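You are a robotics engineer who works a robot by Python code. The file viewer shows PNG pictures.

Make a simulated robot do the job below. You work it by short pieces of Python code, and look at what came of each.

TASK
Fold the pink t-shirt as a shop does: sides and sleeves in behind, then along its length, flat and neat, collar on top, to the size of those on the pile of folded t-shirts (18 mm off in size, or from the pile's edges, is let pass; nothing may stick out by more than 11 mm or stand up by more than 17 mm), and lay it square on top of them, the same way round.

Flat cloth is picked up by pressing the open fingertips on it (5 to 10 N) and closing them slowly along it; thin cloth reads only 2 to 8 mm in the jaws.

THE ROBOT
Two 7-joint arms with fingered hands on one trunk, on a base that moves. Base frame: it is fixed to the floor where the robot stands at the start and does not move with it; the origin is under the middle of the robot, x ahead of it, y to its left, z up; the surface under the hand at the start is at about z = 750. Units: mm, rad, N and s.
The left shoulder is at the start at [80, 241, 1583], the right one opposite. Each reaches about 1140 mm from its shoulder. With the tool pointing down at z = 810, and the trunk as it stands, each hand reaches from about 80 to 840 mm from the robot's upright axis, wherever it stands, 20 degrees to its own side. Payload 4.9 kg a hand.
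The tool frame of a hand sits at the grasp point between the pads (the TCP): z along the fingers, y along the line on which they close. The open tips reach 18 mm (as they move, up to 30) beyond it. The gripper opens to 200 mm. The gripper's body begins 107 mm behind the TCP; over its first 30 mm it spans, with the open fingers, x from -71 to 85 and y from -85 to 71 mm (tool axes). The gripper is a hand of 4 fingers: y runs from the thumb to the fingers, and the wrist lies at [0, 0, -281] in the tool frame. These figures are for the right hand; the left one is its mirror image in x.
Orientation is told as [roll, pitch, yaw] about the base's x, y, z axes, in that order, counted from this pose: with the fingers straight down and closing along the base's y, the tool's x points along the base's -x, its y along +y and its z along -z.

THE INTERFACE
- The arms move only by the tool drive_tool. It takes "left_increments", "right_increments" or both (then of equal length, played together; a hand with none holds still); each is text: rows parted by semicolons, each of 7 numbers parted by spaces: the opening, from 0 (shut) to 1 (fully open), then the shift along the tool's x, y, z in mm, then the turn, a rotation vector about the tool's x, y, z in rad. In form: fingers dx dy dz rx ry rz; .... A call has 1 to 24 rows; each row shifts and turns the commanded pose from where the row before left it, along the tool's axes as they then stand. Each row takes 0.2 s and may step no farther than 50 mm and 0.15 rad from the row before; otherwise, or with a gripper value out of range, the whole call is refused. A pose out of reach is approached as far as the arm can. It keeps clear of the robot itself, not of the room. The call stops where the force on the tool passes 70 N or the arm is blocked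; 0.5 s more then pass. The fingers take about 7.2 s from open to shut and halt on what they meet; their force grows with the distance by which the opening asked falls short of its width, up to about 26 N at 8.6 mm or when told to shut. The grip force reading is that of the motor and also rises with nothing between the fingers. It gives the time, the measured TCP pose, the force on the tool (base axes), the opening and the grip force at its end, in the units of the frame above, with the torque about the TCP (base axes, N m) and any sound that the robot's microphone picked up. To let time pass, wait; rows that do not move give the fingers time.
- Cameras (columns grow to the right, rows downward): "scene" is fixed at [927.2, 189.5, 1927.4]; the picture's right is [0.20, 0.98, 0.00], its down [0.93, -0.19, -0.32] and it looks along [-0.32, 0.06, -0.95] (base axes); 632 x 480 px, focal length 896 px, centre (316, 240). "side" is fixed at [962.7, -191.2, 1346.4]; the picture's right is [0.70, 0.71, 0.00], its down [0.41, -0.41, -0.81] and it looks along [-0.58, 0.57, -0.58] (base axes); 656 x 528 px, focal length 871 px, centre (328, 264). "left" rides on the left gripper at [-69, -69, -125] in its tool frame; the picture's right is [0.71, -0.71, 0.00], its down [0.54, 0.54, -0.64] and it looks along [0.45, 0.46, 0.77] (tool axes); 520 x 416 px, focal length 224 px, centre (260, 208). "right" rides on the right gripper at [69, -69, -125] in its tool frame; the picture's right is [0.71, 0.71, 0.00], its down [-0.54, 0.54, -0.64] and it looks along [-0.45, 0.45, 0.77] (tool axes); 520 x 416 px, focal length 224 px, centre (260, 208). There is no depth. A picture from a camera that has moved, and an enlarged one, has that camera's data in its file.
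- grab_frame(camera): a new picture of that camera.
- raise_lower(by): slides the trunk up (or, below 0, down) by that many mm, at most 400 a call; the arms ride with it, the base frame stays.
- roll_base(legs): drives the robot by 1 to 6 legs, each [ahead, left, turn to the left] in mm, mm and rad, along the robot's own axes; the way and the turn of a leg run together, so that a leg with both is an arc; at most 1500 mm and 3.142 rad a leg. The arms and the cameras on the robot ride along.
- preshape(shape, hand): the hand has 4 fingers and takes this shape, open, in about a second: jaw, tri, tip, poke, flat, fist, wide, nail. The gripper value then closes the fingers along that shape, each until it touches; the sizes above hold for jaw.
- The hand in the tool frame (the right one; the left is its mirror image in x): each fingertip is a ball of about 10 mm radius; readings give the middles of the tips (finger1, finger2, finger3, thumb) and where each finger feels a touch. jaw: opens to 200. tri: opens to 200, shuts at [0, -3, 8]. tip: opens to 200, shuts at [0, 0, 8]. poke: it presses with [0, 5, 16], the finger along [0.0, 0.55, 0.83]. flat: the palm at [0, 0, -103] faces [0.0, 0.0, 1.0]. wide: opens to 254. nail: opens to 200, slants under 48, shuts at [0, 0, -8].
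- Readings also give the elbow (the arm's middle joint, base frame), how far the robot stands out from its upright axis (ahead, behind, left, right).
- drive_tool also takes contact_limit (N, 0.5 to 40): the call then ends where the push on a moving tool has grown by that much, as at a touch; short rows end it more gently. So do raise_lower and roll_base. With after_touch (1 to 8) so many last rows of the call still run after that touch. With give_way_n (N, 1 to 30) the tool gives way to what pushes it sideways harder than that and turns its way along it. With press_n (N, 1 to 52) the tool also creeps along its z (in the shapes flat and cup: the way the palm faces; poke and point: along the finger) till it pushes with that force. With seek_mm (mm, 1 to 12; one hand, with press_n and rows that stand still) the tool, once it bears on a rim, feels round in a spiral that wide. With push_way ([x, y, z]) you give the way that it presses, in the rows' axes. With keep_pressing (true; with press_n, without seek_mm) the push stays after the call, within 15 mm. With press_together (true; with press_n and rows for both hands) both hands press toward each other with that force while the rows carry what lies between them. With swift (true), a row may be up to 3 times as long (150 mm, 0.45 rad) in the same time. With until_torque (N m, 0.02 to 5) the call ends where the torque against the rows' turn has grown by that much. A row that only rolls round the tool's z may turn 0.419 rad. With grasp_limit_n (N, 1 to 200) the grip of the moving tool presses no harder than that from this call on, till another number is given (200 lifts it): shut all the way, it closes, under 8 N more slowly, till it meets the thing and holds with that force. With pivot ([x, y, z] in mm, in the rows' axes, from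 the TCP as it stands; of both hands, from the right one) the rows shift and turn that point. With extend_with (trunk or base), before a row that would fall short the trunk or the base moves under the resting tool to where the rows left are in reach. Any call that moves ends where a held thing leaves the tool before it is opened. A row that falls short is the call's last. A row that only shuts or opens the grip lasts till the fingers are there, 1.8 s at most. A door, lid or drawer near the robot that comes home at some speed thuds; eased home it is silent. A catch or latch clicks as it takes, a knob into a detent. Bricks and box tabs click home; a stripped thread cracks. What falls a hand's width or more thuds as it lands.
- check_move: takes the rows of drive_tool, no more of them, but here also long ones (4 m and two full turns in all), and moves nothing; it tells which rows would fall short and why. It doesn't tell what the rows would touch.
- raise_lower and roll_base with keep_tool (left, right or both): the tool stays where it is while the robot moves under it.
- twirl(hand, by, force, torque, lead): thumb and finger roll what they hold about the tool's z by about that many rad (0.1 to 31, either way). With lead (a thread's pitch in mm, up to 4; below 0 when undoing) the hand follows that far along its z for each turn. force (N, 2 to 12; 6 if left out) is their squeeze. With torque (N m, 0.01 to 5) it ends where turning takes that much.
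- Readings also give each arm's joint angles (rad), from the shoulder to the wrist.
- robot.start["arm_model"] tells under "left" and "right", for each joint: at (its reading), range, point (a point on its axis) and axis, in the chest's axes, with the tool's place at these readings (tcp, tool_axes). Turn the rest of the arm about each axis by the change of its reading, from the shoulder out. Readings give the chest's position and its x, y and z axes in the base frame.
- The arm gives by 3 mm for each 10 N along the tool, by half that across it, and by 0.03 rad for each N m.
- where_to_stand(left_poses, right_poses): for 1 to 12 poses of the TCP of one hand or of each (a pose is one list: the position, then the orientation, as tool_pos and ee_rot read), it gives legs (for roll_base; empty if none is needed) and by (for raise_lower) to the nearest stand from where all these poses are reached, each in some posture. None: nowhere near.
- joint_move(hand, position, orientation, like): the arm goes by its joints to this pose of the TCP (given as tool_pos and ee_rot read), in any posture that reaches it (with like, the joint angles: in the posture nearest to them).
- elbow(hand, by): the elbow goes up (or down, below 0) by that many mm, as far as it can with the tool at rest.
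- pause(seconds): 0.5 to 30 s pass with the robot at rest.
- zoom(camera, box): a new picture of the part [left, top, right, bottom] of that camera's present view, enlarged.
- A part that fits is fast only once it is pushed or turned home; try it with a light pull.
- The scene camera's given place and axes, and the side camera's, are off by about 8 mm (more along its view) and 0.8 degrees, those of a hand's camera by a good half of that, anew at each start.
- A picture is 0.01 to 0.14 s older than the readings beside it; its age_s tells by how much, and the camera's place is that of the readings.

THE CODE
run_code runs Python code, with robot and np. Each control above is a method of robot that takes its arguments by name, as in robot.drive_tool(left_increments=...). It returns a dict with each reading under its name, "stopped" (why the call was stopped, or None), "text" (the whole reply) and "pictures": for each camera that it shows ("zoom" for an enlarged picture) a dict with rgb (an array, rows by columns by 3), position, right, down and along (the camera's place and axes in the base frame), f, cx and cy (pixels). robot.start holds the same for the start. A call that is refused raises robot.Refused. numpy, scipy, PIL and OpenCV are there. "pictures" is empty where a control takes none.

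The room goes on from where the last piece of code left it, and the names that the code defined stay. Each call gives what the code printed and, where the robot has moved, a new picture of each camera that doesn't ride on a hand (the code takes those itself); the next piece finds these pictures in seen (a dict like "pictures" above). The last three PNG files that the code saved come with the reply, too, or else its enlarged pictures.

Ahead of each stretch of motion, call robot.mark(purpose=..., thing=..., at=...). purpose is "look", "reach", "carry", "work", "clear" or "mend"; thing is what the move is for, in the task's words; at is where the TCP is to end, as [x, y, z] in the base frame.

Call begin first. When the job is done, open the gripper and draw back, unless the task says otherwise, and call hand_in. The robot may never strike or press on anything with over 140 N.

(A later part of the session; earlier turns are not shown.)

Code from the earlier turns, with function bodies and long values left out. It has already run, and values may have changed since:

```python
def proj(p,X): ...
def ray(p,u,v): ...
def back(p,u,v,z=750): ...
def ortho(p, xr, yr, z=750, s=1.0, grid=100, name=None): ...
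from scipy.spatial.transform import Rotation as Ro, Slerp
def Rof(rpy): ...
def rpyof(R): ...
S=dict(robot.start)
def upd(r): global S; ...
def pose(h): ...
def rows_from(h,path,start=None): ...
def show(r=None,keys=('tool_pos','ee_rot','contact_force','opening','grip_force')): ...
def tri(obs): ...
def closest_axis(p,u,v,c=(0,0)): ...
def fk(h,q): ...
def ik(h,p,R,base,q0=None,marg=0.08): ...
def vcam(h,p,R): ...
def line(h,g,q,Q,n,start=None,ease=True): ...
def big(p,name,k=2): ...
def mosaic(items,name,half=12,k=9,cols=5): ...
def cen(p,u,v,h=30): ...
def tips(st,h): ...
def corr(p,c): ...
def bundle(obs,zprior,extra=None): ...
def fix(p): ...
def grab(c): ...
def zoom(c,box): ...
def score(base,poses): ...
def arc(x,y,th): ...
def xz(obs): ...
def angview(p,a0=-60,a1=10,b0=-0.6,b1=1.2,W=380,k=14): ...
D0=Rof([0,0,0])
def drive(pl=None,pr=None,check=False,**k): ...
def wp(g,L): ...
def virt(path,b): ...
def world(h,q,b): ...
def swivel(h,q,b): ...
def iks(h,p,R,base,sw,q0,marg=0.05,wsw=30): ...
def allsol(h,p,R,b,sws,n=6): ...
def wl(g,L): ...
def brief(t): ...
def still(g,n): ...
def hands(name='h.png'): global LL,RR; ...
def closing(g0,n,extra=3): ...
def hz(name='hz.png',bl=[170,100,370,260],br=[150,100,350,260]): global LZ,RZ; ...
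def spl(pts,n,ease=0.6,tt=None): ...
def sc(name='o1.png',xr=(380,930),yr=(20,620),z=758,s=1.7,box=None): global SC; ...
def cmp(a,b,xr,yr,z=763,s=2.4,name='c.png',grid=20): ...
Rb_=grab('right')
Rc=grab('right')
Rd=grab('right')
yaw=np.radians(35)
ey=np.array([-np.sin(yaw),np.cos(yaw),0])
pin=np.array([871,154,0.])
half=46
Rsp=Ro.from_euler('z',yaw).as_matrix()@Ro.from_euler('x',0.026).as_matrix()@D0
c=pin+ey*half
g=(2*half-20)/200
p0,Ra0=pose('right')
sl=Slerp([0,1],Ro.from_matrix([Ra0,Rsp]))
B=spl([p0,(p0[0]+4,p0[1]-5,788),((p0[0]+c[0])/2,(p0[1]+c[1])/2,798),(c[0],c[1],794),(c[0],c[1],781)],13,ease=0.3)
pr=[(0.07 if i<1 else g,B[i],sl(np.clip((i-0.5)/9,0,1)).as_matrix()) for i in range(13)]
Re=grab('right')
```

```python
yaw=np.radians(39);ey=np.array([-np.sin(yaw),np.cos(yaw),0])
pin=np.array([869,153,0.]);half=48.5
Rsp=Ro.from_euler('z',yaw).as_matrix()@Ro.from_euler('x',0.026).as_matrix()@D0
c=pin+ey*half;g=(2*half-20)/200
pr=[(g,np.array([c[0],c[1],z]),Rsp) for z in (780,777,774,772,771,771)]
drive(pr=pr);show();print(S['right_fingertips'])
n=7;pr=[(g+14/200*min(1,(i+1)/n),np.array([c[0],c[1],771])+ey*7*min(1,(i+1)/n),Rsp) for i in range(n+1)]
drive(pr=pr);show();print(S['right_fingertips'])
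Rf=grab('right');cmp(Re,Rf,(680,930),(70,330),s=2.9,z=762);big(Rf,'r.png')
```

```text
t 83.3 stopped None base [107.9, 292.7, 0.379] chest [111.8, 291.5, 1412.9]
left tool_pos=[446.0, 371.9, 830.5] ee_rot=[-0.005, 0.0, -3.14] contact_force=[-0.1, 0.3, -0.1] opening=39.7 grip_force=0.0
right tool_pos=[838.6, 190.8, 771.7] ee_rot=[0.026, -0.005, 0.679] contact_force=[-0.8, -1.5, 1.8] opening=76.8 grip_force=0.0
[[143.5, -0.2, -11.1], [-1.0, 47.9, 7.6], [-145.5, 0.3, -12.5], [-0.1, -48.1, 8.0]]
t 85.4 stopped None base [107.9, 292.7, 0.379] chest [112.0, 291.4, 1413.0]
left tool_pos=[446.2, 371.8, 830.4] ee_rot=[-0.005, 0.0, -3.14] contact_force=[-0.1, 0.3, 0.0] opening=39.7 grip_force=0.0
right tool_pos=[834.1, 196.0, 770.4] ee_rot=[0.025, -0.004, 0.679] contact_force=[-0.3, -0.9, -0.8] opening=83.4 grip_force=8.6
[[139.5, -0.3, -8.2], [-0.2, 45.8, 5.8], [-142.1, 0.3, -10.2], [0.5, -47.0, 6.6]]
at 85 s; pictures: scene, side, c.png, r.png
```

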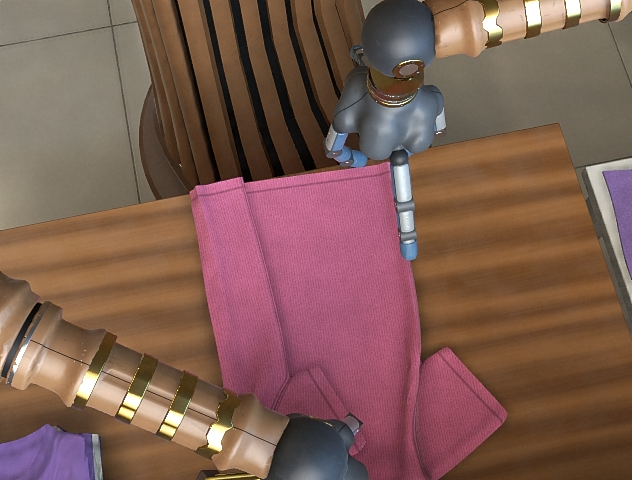

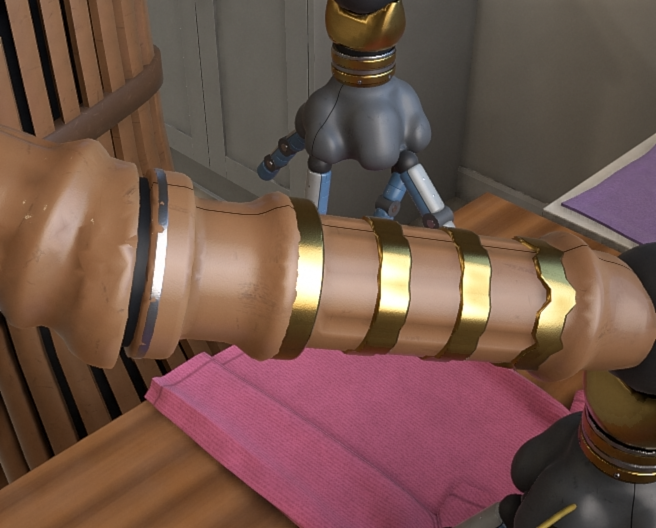

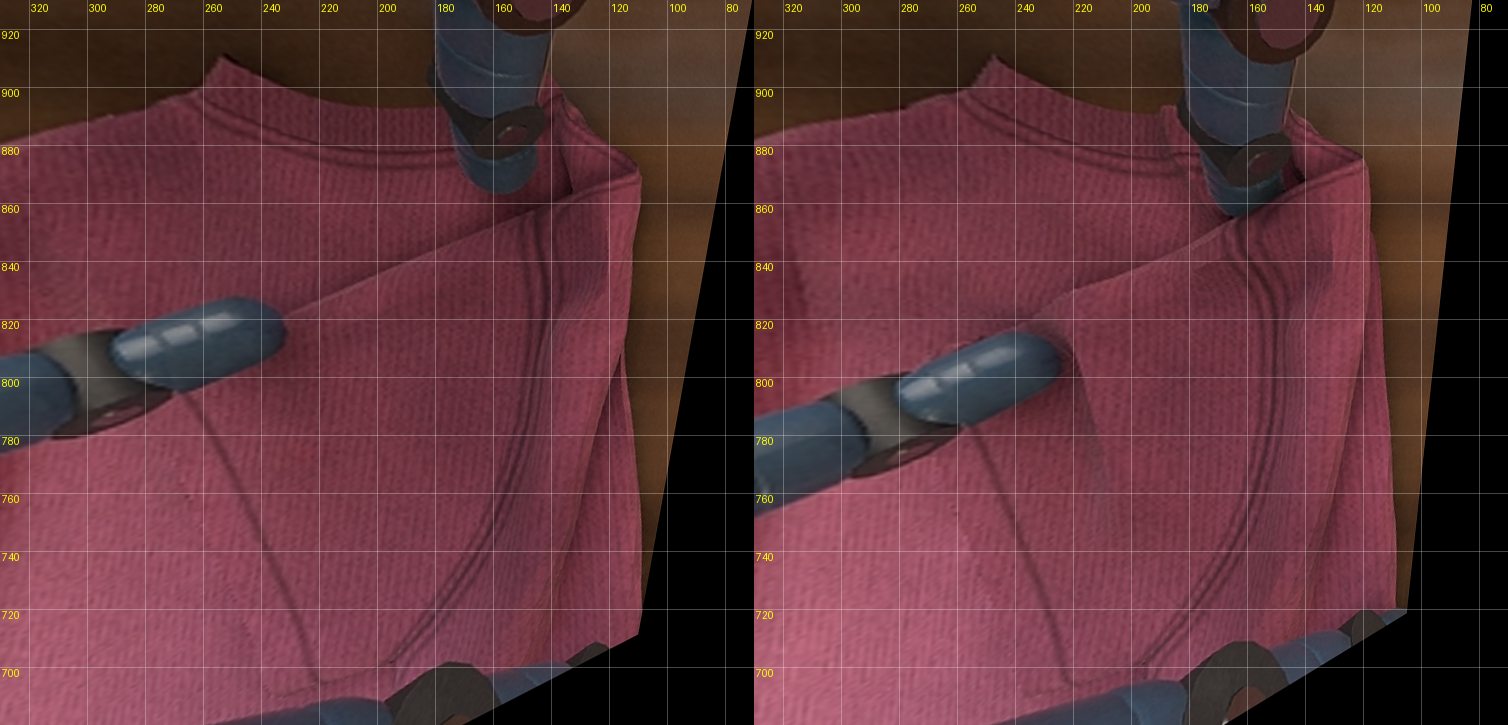

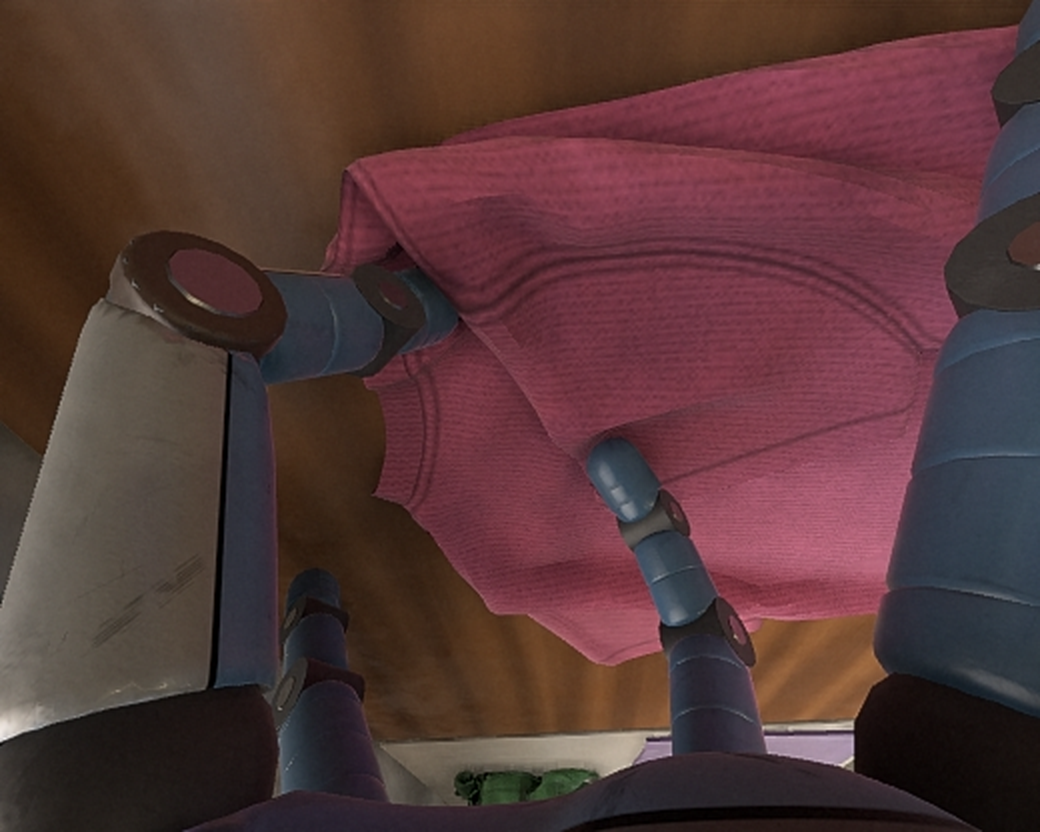

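```python
p0,Q=pose('right');gg=S['right_opening']/200
print(np.round(tips(S,'right'),1))
drive(pr=[(gg+0.04,p0+[0,0,dz],Rsp) for dz in (2,3.6,3.6,3.6)]);show();print(S['right_fingertips'],np.round(tips(S,'right'),1))
Rg=zoom('right',[130,60,400,276]);big(Rg,'r.png')
Lg=zoom('left',[255,285,365,373]);big(Lg,'l.png',1)
```

```text
[[725.8 108.  778. ]
 [805.4 231.9 765.7]
 [944.6 285.2 781.2]
 [863.1 159.3 762.6]]
t 87.4 stopped None base [107.9, 292.7, 0.379] chest [112.2, 291.5, 1413.1]
left tool_pos=[446.1, 371.8, 830.5] ee_rot=[-0.005, 0.0, -3.14] contact_force=[-0.1, 0.3, -0.1] opening=39.7 grip_force=0.0
right tool_pos=[834.5, 196.6, 773.6] ee_rot=[0.021, 0.004, 0.688] contact_force=[-0.7, -0.9, -1.1] opening=69.3 grip_force=0.3
[[143.7, 0.3, -10.4], [0.1, 42.1, 8.6], [-143.0, 0.0, -11.0], [0.3, -44.2, 8.1]] [[723.5 105.4 784.6]
 [807.6 229.2 765.9]
 [945.1 287.3 784. ]
 [862.2 162.4 764.6]]
at 87 s; pictures: scene, side, r.png, l.png
```

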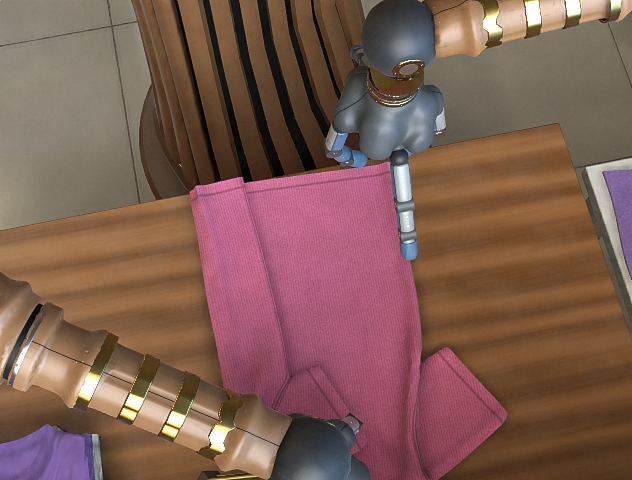

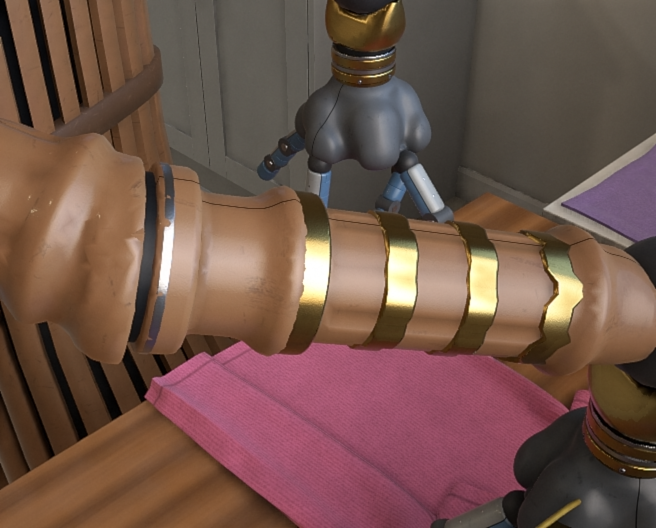

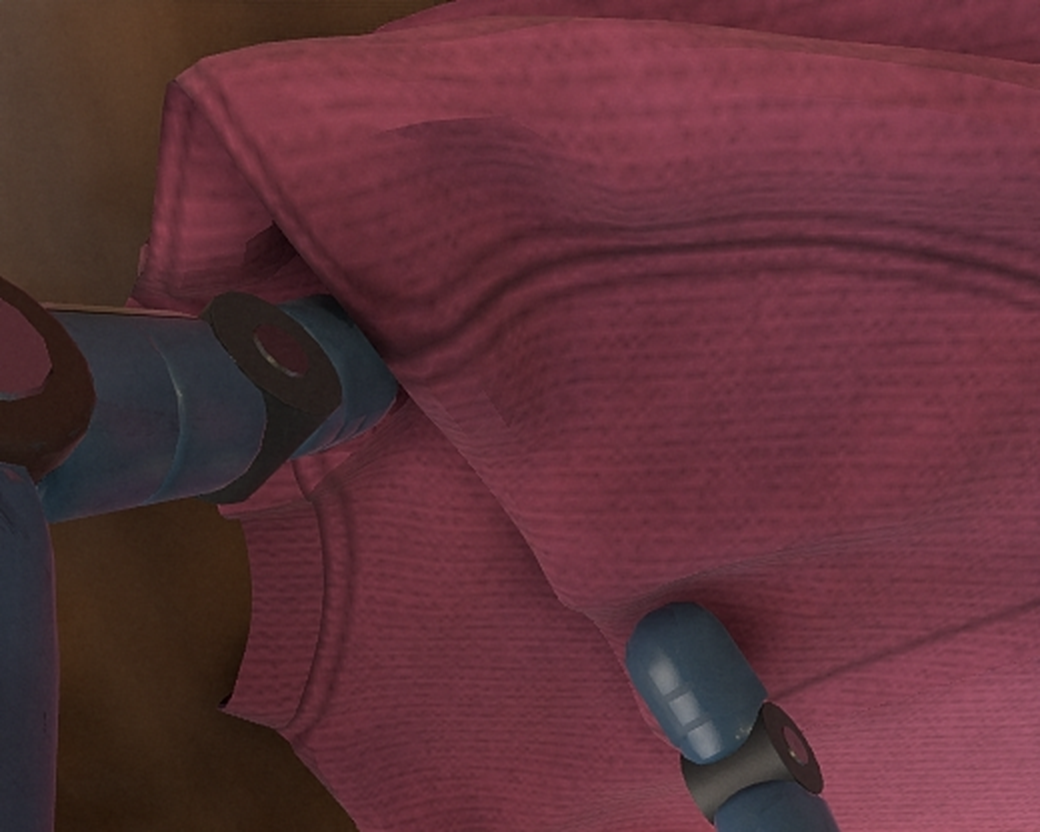

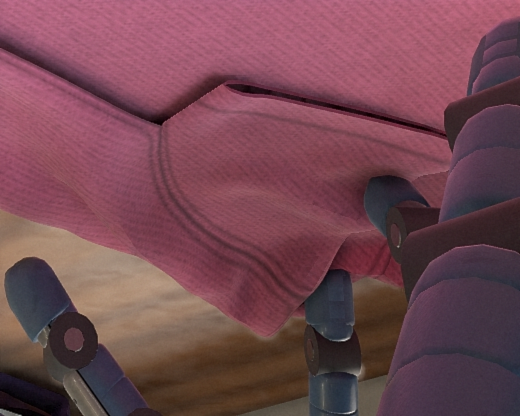

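```python
p0,Q=pose('right')
Q0=Ro.from_euler('z',yaw).as_matrix()@D0
n=12;pr=[]
for i in range(n+2):
    t=min(1,(i+1)/n);s=min(1,(i+1)/5)
    pr.append((0.33*(1-t),p0+np.array([-9*s,-2*s,3.5*min(1,(i+1)/2)]),Q0))
drive(pr=pr,grasp_limit_n=10);show();print(S['right_fingertips'])
Rg=zoom('right',[130,60,400,276]);big(Rg,'r.png')
Lg=zoom('left',[255,285,365,373]);big(Lg,'l.png',1)
```

```text
t 90.9 stopped None base [107.9, 292.7, 0.379] chest [112.1, 291.4, 1413.1]
left tool_pos=[446.1, 371.8, 830.4] ee_rot=[-0.005, 0.0, -3.14] contact_force=[0.0, 0.2, -0.1] opening=39.7 grip_force=0.0
right tool_pos=[825.7, 194.4, 777.0] ee_rot=[0.003, 0.0, 0.679] contact_force=[-0.6, -2.3, -0.5] opening=22.2 grip_force=10.3
[[114.8, 0.2, 6.2], [-0.5, 9.4, 2.1], [-128.2, 0.1, 0.8], [0.3, -12.9, 4.4]]
at 91 s; pictures: scene, side, r.png, l.png
```

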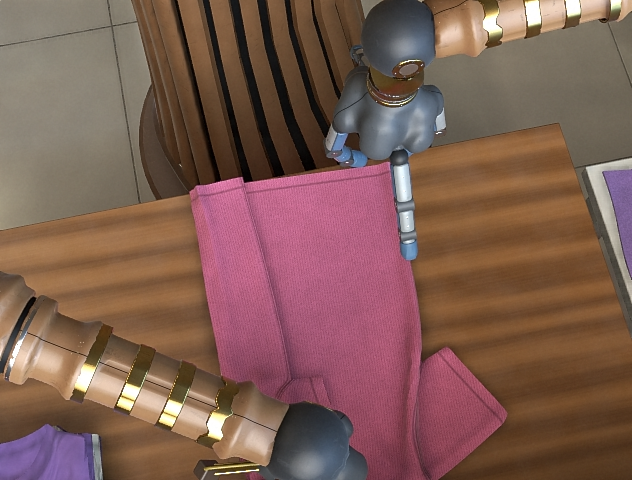

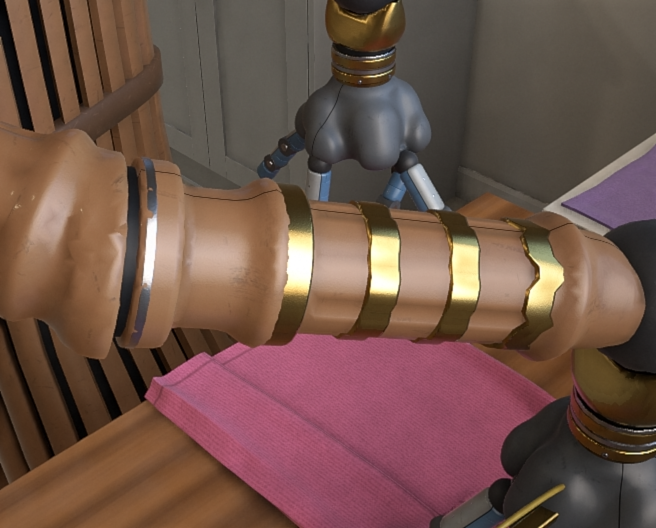

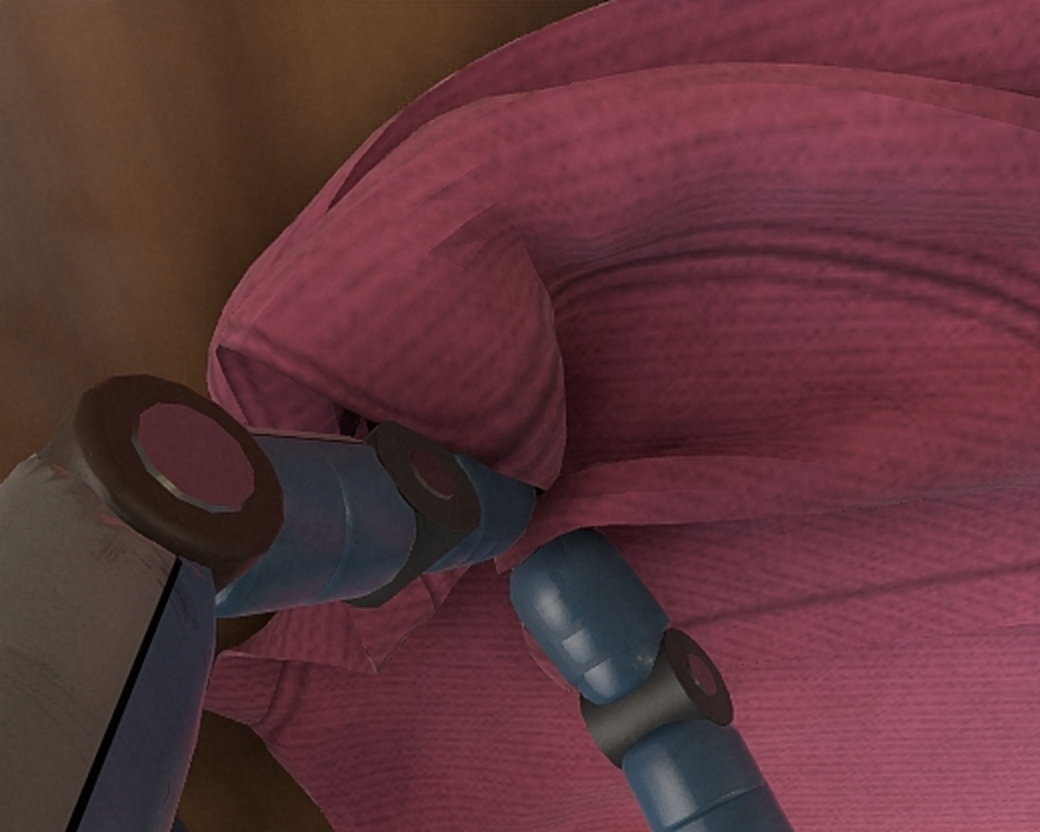

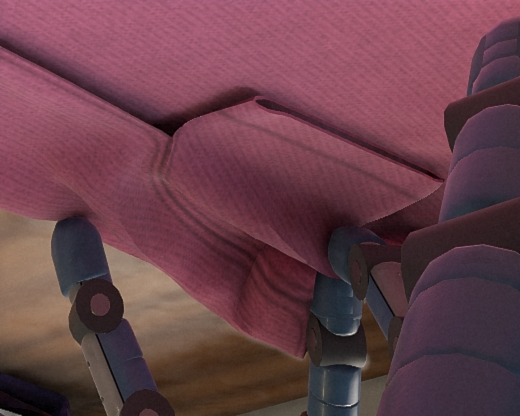

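```python
p0,Q=pose('right')
B=spl([p0,p0+[2,-4,18],p0+[8,-16,38]],6)
drive(pr=[(0,b_,Q0) for b_ in B]);show();print(S['right_fingertips'])
Rg=grab('right');big(Rg,'r.png')
Lg=zoom('left',[255,285,365,373]);big(Lg,'l.png',2)
```

```text
t 92.5 stopped None base [107.9, 292.7, 0.379] chest [112.1, 291.2, 1413.1]
left tool_pos=[446.1, 371.8, 830.4] ee_rot=[-0.005, 0.0, -3.14] contact_force=[0.0, 0.1, 0.0] opening=39.7 grip_force=0.0
right tool_pos=[833.2, 178.1, 815.6] ee_rot=[0.003, -0.002, 0.679] contact_force=[-1.7, -0.3, -2.1] opening=18.6 grip_force=9.7
[[114.8, 0.2, 6.2], [-0.6, 8.8, 2.6], [-128.2, 0.1, 0.8], [0.0, -12.1, 4.1]]
at 93 s; pictures: scene, side, r.png, l.png
```

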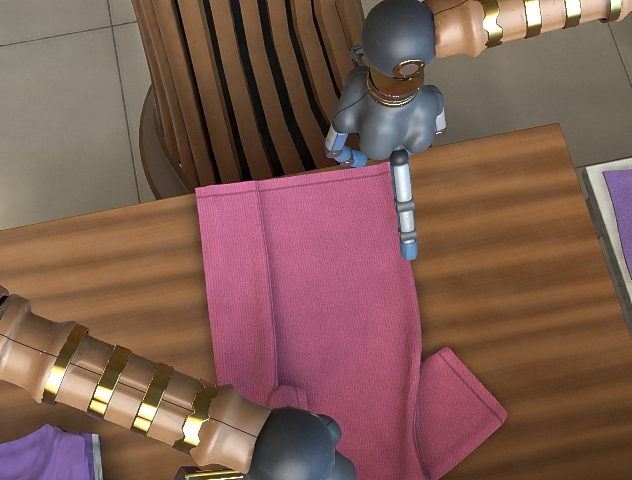

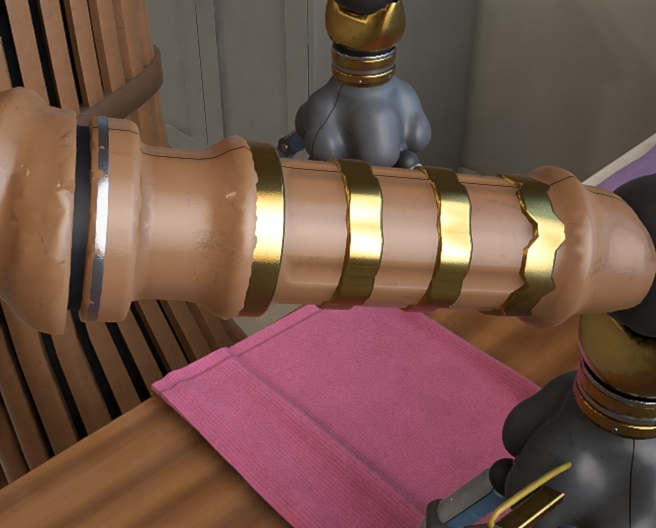

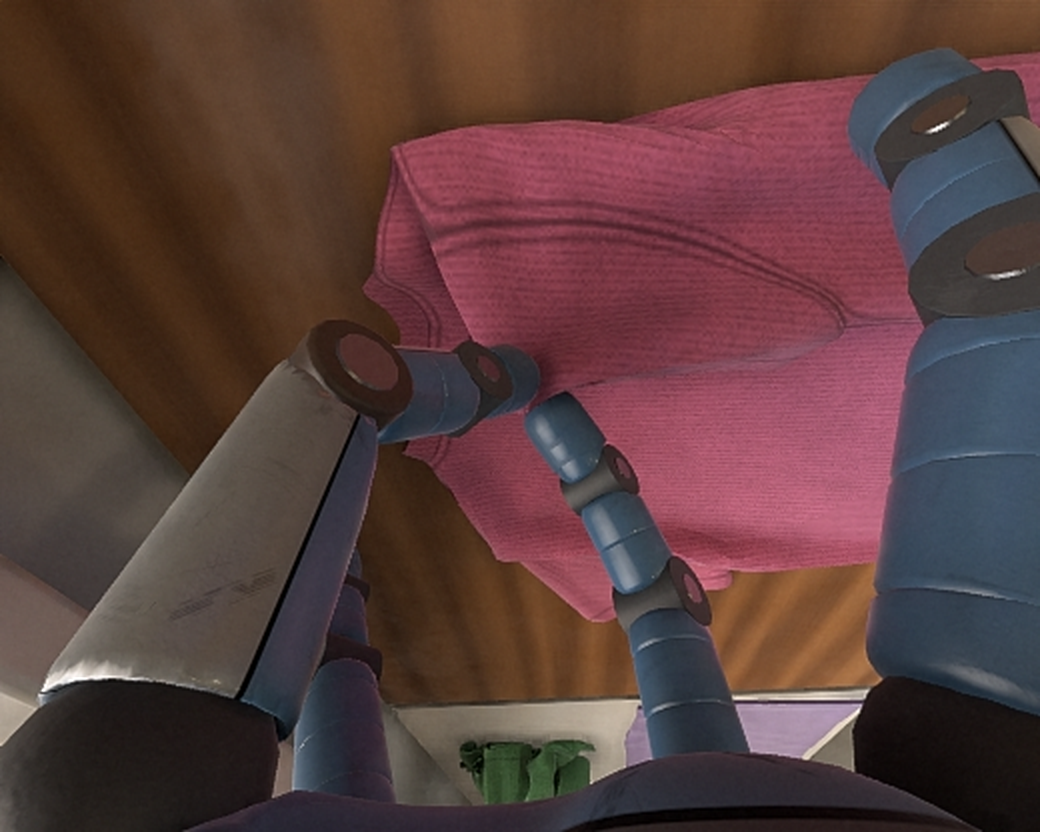

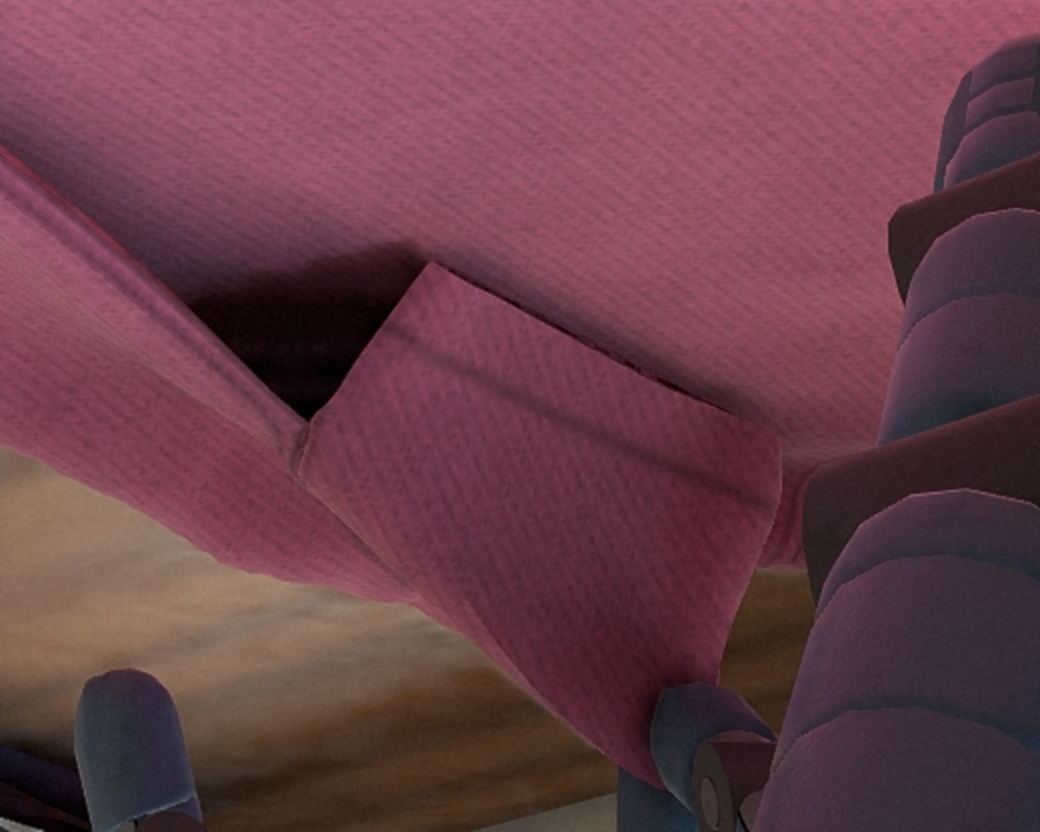

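```python
print('low corner',back(fix(Lg),432/2,262/2,762).round(),'tip',back(fix(Lg),779/2,437/2,762).round())
print('armpit',tri([(fix(Lg),305/2,422/2),(fix(Rg),846/2,327/2)]))
for n,uv in [('neckR',(363,292)),('neckL',(404,453))]: print(n,back(fix(Rg),uv[0]/2,uv[1]/2,759).round())
sc();ortho(fix(Rg),(600,930),(70,400),z=760,s=2.7,grid=20,name='o2.png')
```

```text
low corner [721. 205. 762.] tip [840. 207. 762.]
armpit (array([713.8, 176.8, 785.6]), [1.0, 1.0])
neckR [903. 156. 759.]
neckL [911. 251. 759.]
at 93 s; pictures: o1.png, o2.png
```

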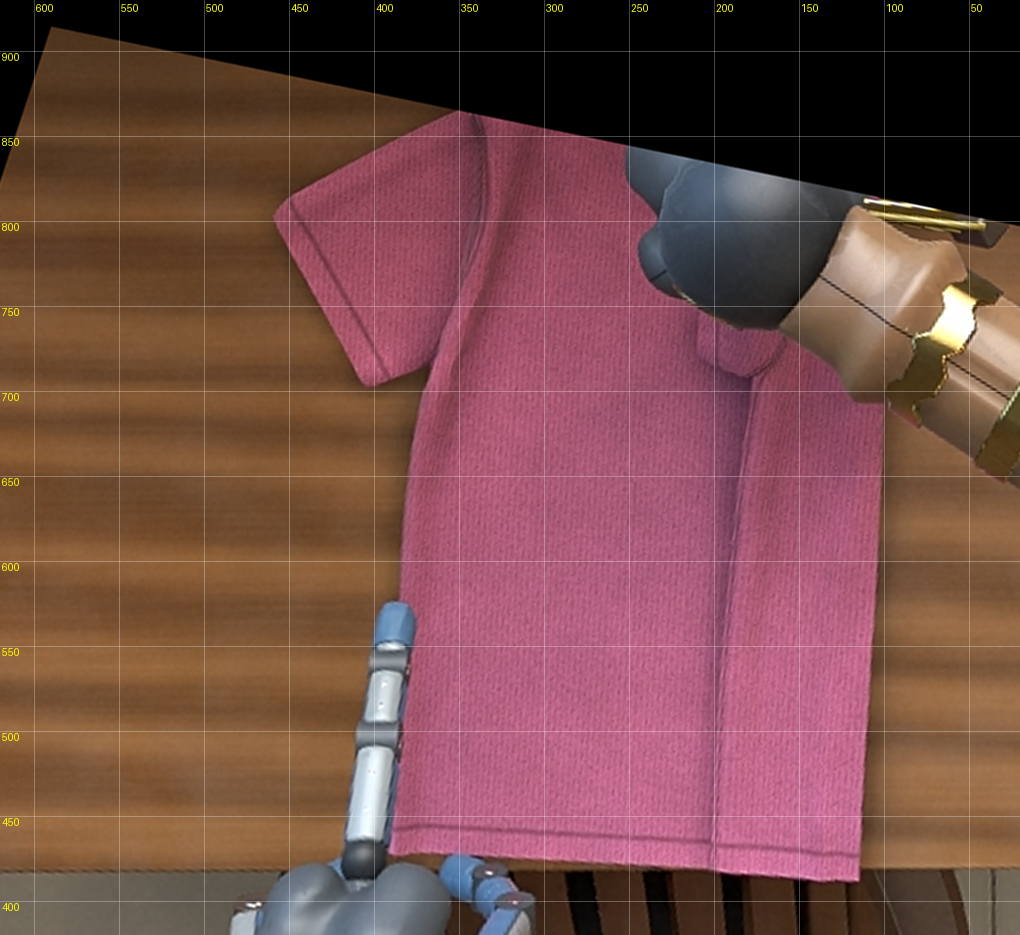

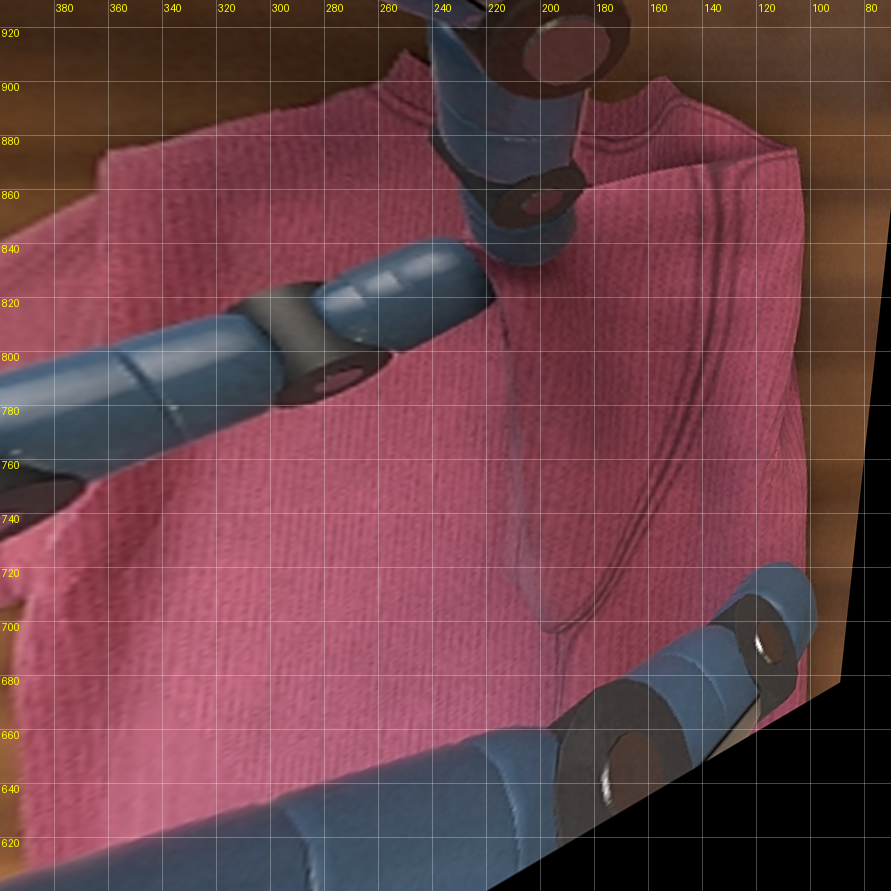

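```python
p0,Q=pose('right')
robot.mark(purpose='mend',thing='pink t-shirt, lay the first sleeve flat',at=[824,214,783])
B=spl([p0,(832,174,800),(830,175,786),(827,192,782),(824,214,783)],12,ease=0.4)
drive(pr=[(0,b_,Q0) for b_ in B]);show()
Rg=grab('right');big(Rg,'r.png')
Lg=zoom('left',[255,275,375,371]);big(Lg,'l.png',2)
ortho(fix(Rg),(600,930),(70,400),z=762,s=2.7,grid=20,name='o2.png')
```

```text
t 95.7 stopped None base [107.9, 292.7, 0.379] chest [112.3, 291.6, 1413.2]
left tool_pos=[446.3, 371.9, 830.6] ee_rot=[-0.005, 0.0, -3.14] contact_force=[0.5, -0.5, -0.6] opening=39.7 grip_force=0.2
right tool_pos=[823.9, 214.2, 782.5] ee_rot=[0.003, 0.002, 0.679] contact_force=[-1.2, -1.3, -1.3] opening=18.6 grip_force=10.0
at 96 s; pictures: scene, side, r.png, l.png, o2.png
```

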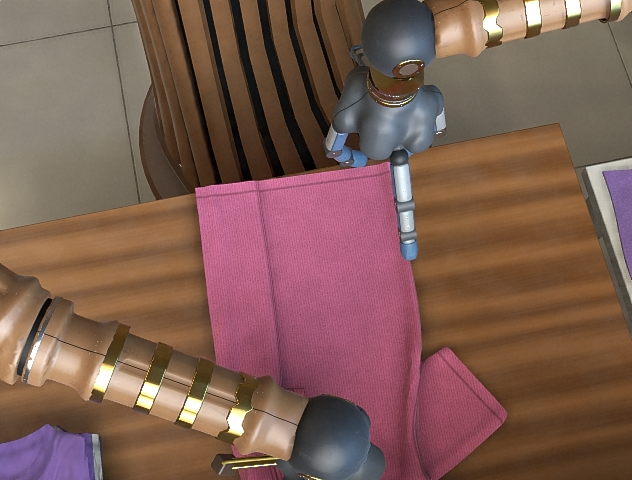

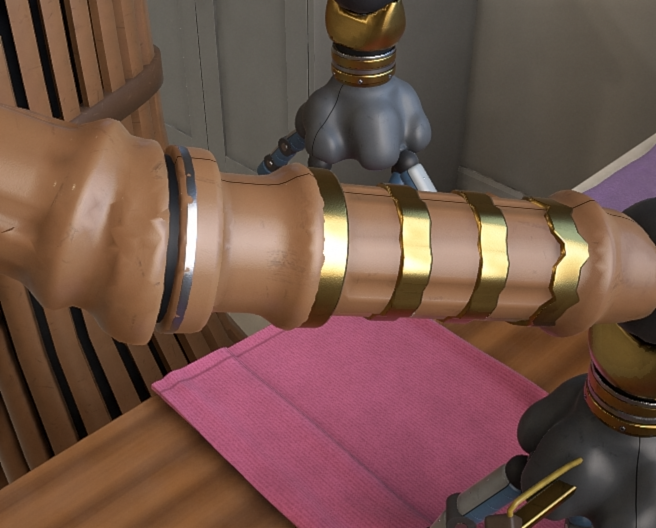

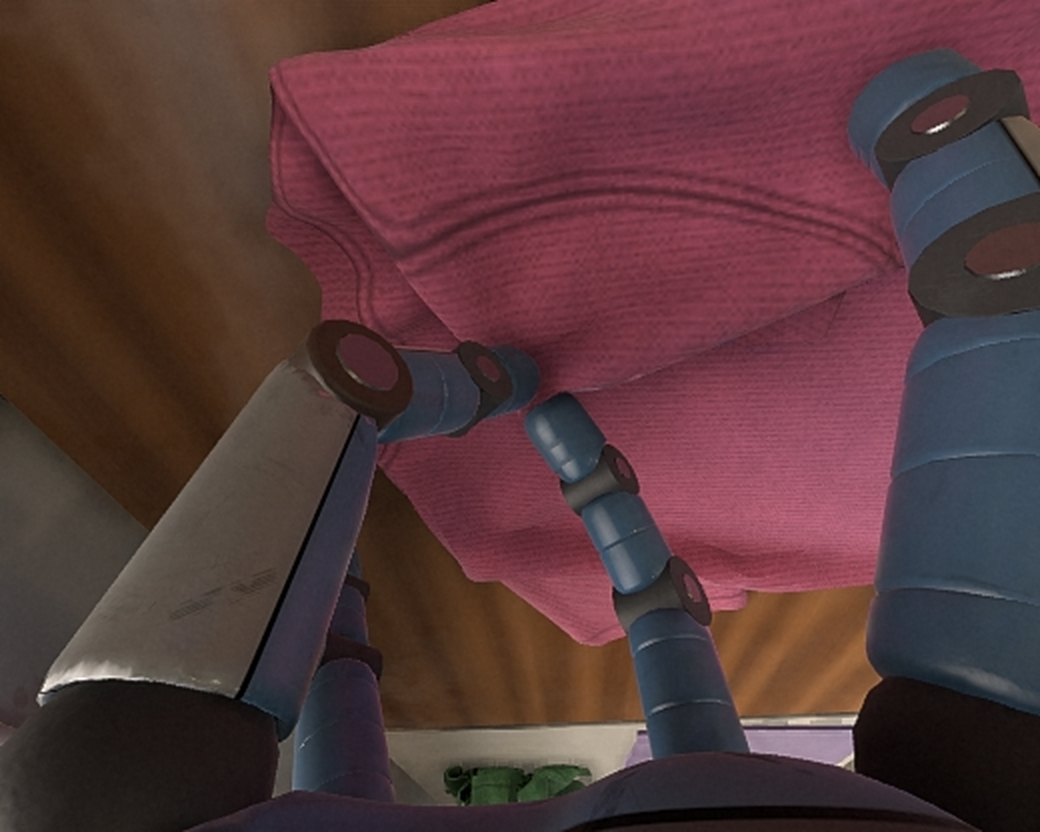

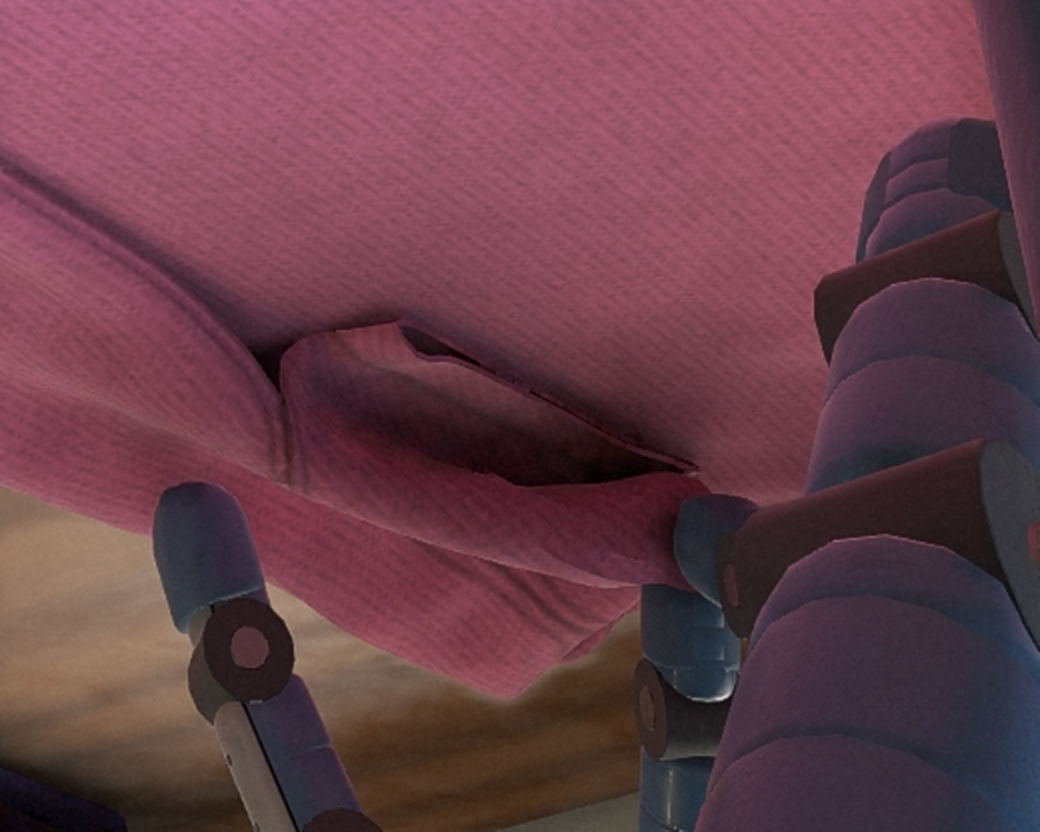

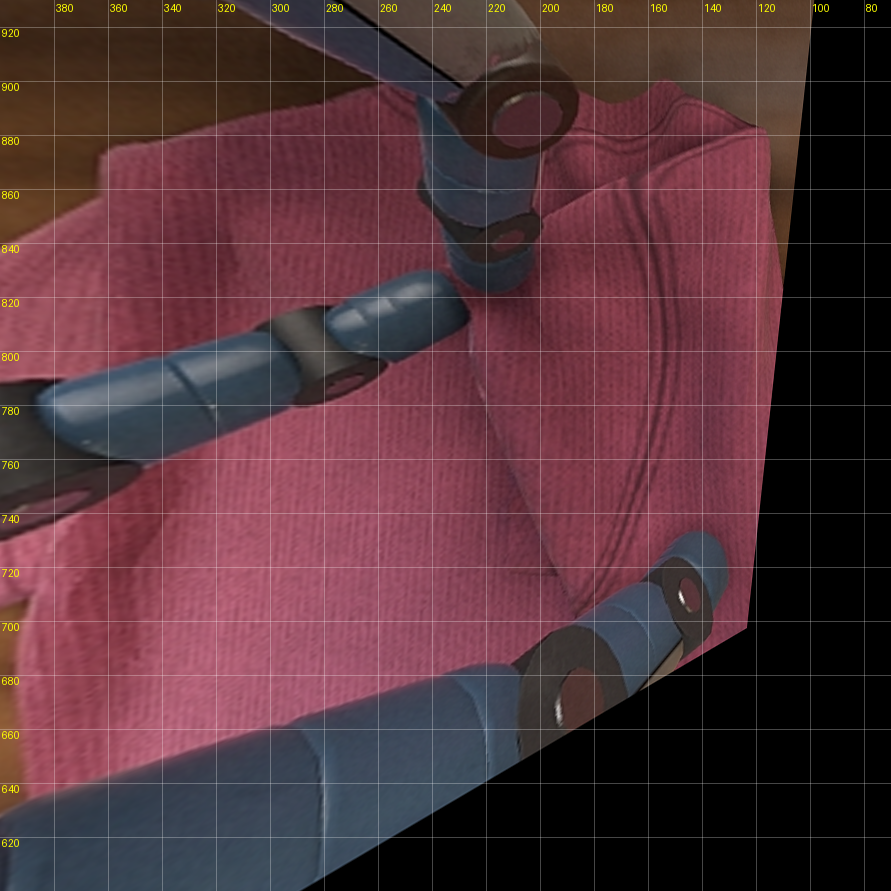

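```python
p0,Q=pose('right')
robot.mark(purpose='mend',thing='pink t-shirt, take the first fold at both ends',at=[858,120,800])
Rt=Rof([0.09,0,0]);Lt=Rof([0.09,0,0])@Ro.from_euler('z',np.pi).as_matrix()
sl=Slerp([0,1],Ro.from_matrix([Q0,Rt]))
pr=[(0,p0+[-1,3,1],Q0),(0.06,p0+[-2,6,2],Q0),(0.12,p0+[-2,6,4],Q0),(0.16,p0+[-2,6,10],Q0),(0.16,p0+[-2,4,24],Q0)]
B=spl([p0+[-2,4,24],(826,195,822),(840,140,822),(846,121,812)],9,ease=0.3)
pr+=[(0.12,B[i],sl((i+1)/9).as_matrix()) for i in range(9)]
A=spl([pose('left')[0],(440,250,835),(434,121,812)],14)
sl=Slerp([0,1],Ro.from_matrix([pose('left')[1],Lt]))
pl=[(0.12,A[i],sl((i+1)/14).as_matrix()) for i in range(14)]
drive(pl,pr);show();hands();sc()
RZ=zoom('right',[100,0,460,288]);ortho(fix(RZ),(680,940),(60,340),z=764,s=3,grid=20,name='o2.png')
```

```text
t 99.1 stopped None base [107.9, 292.7, 0.379] chest [112.1, 289.3, 1413.2]
left tool_pos=[432.8, 120.9, 812.0] ee_rot=[-0.087, -0.002, 3.138] contact_force=[-0.2, -0.4, -1.5] opening=24.1 grip_force=0.0
right tool_pos=[846.5, 121.7, 813.0] ee_rot=[0.091, -0.002, -0.002] contact_force=[-1.2, 0.1, -0.8] opening=23.8 grip_force=0.0
at 99 s; pictures: scene, side, h.png, o1.png, o2.png
```

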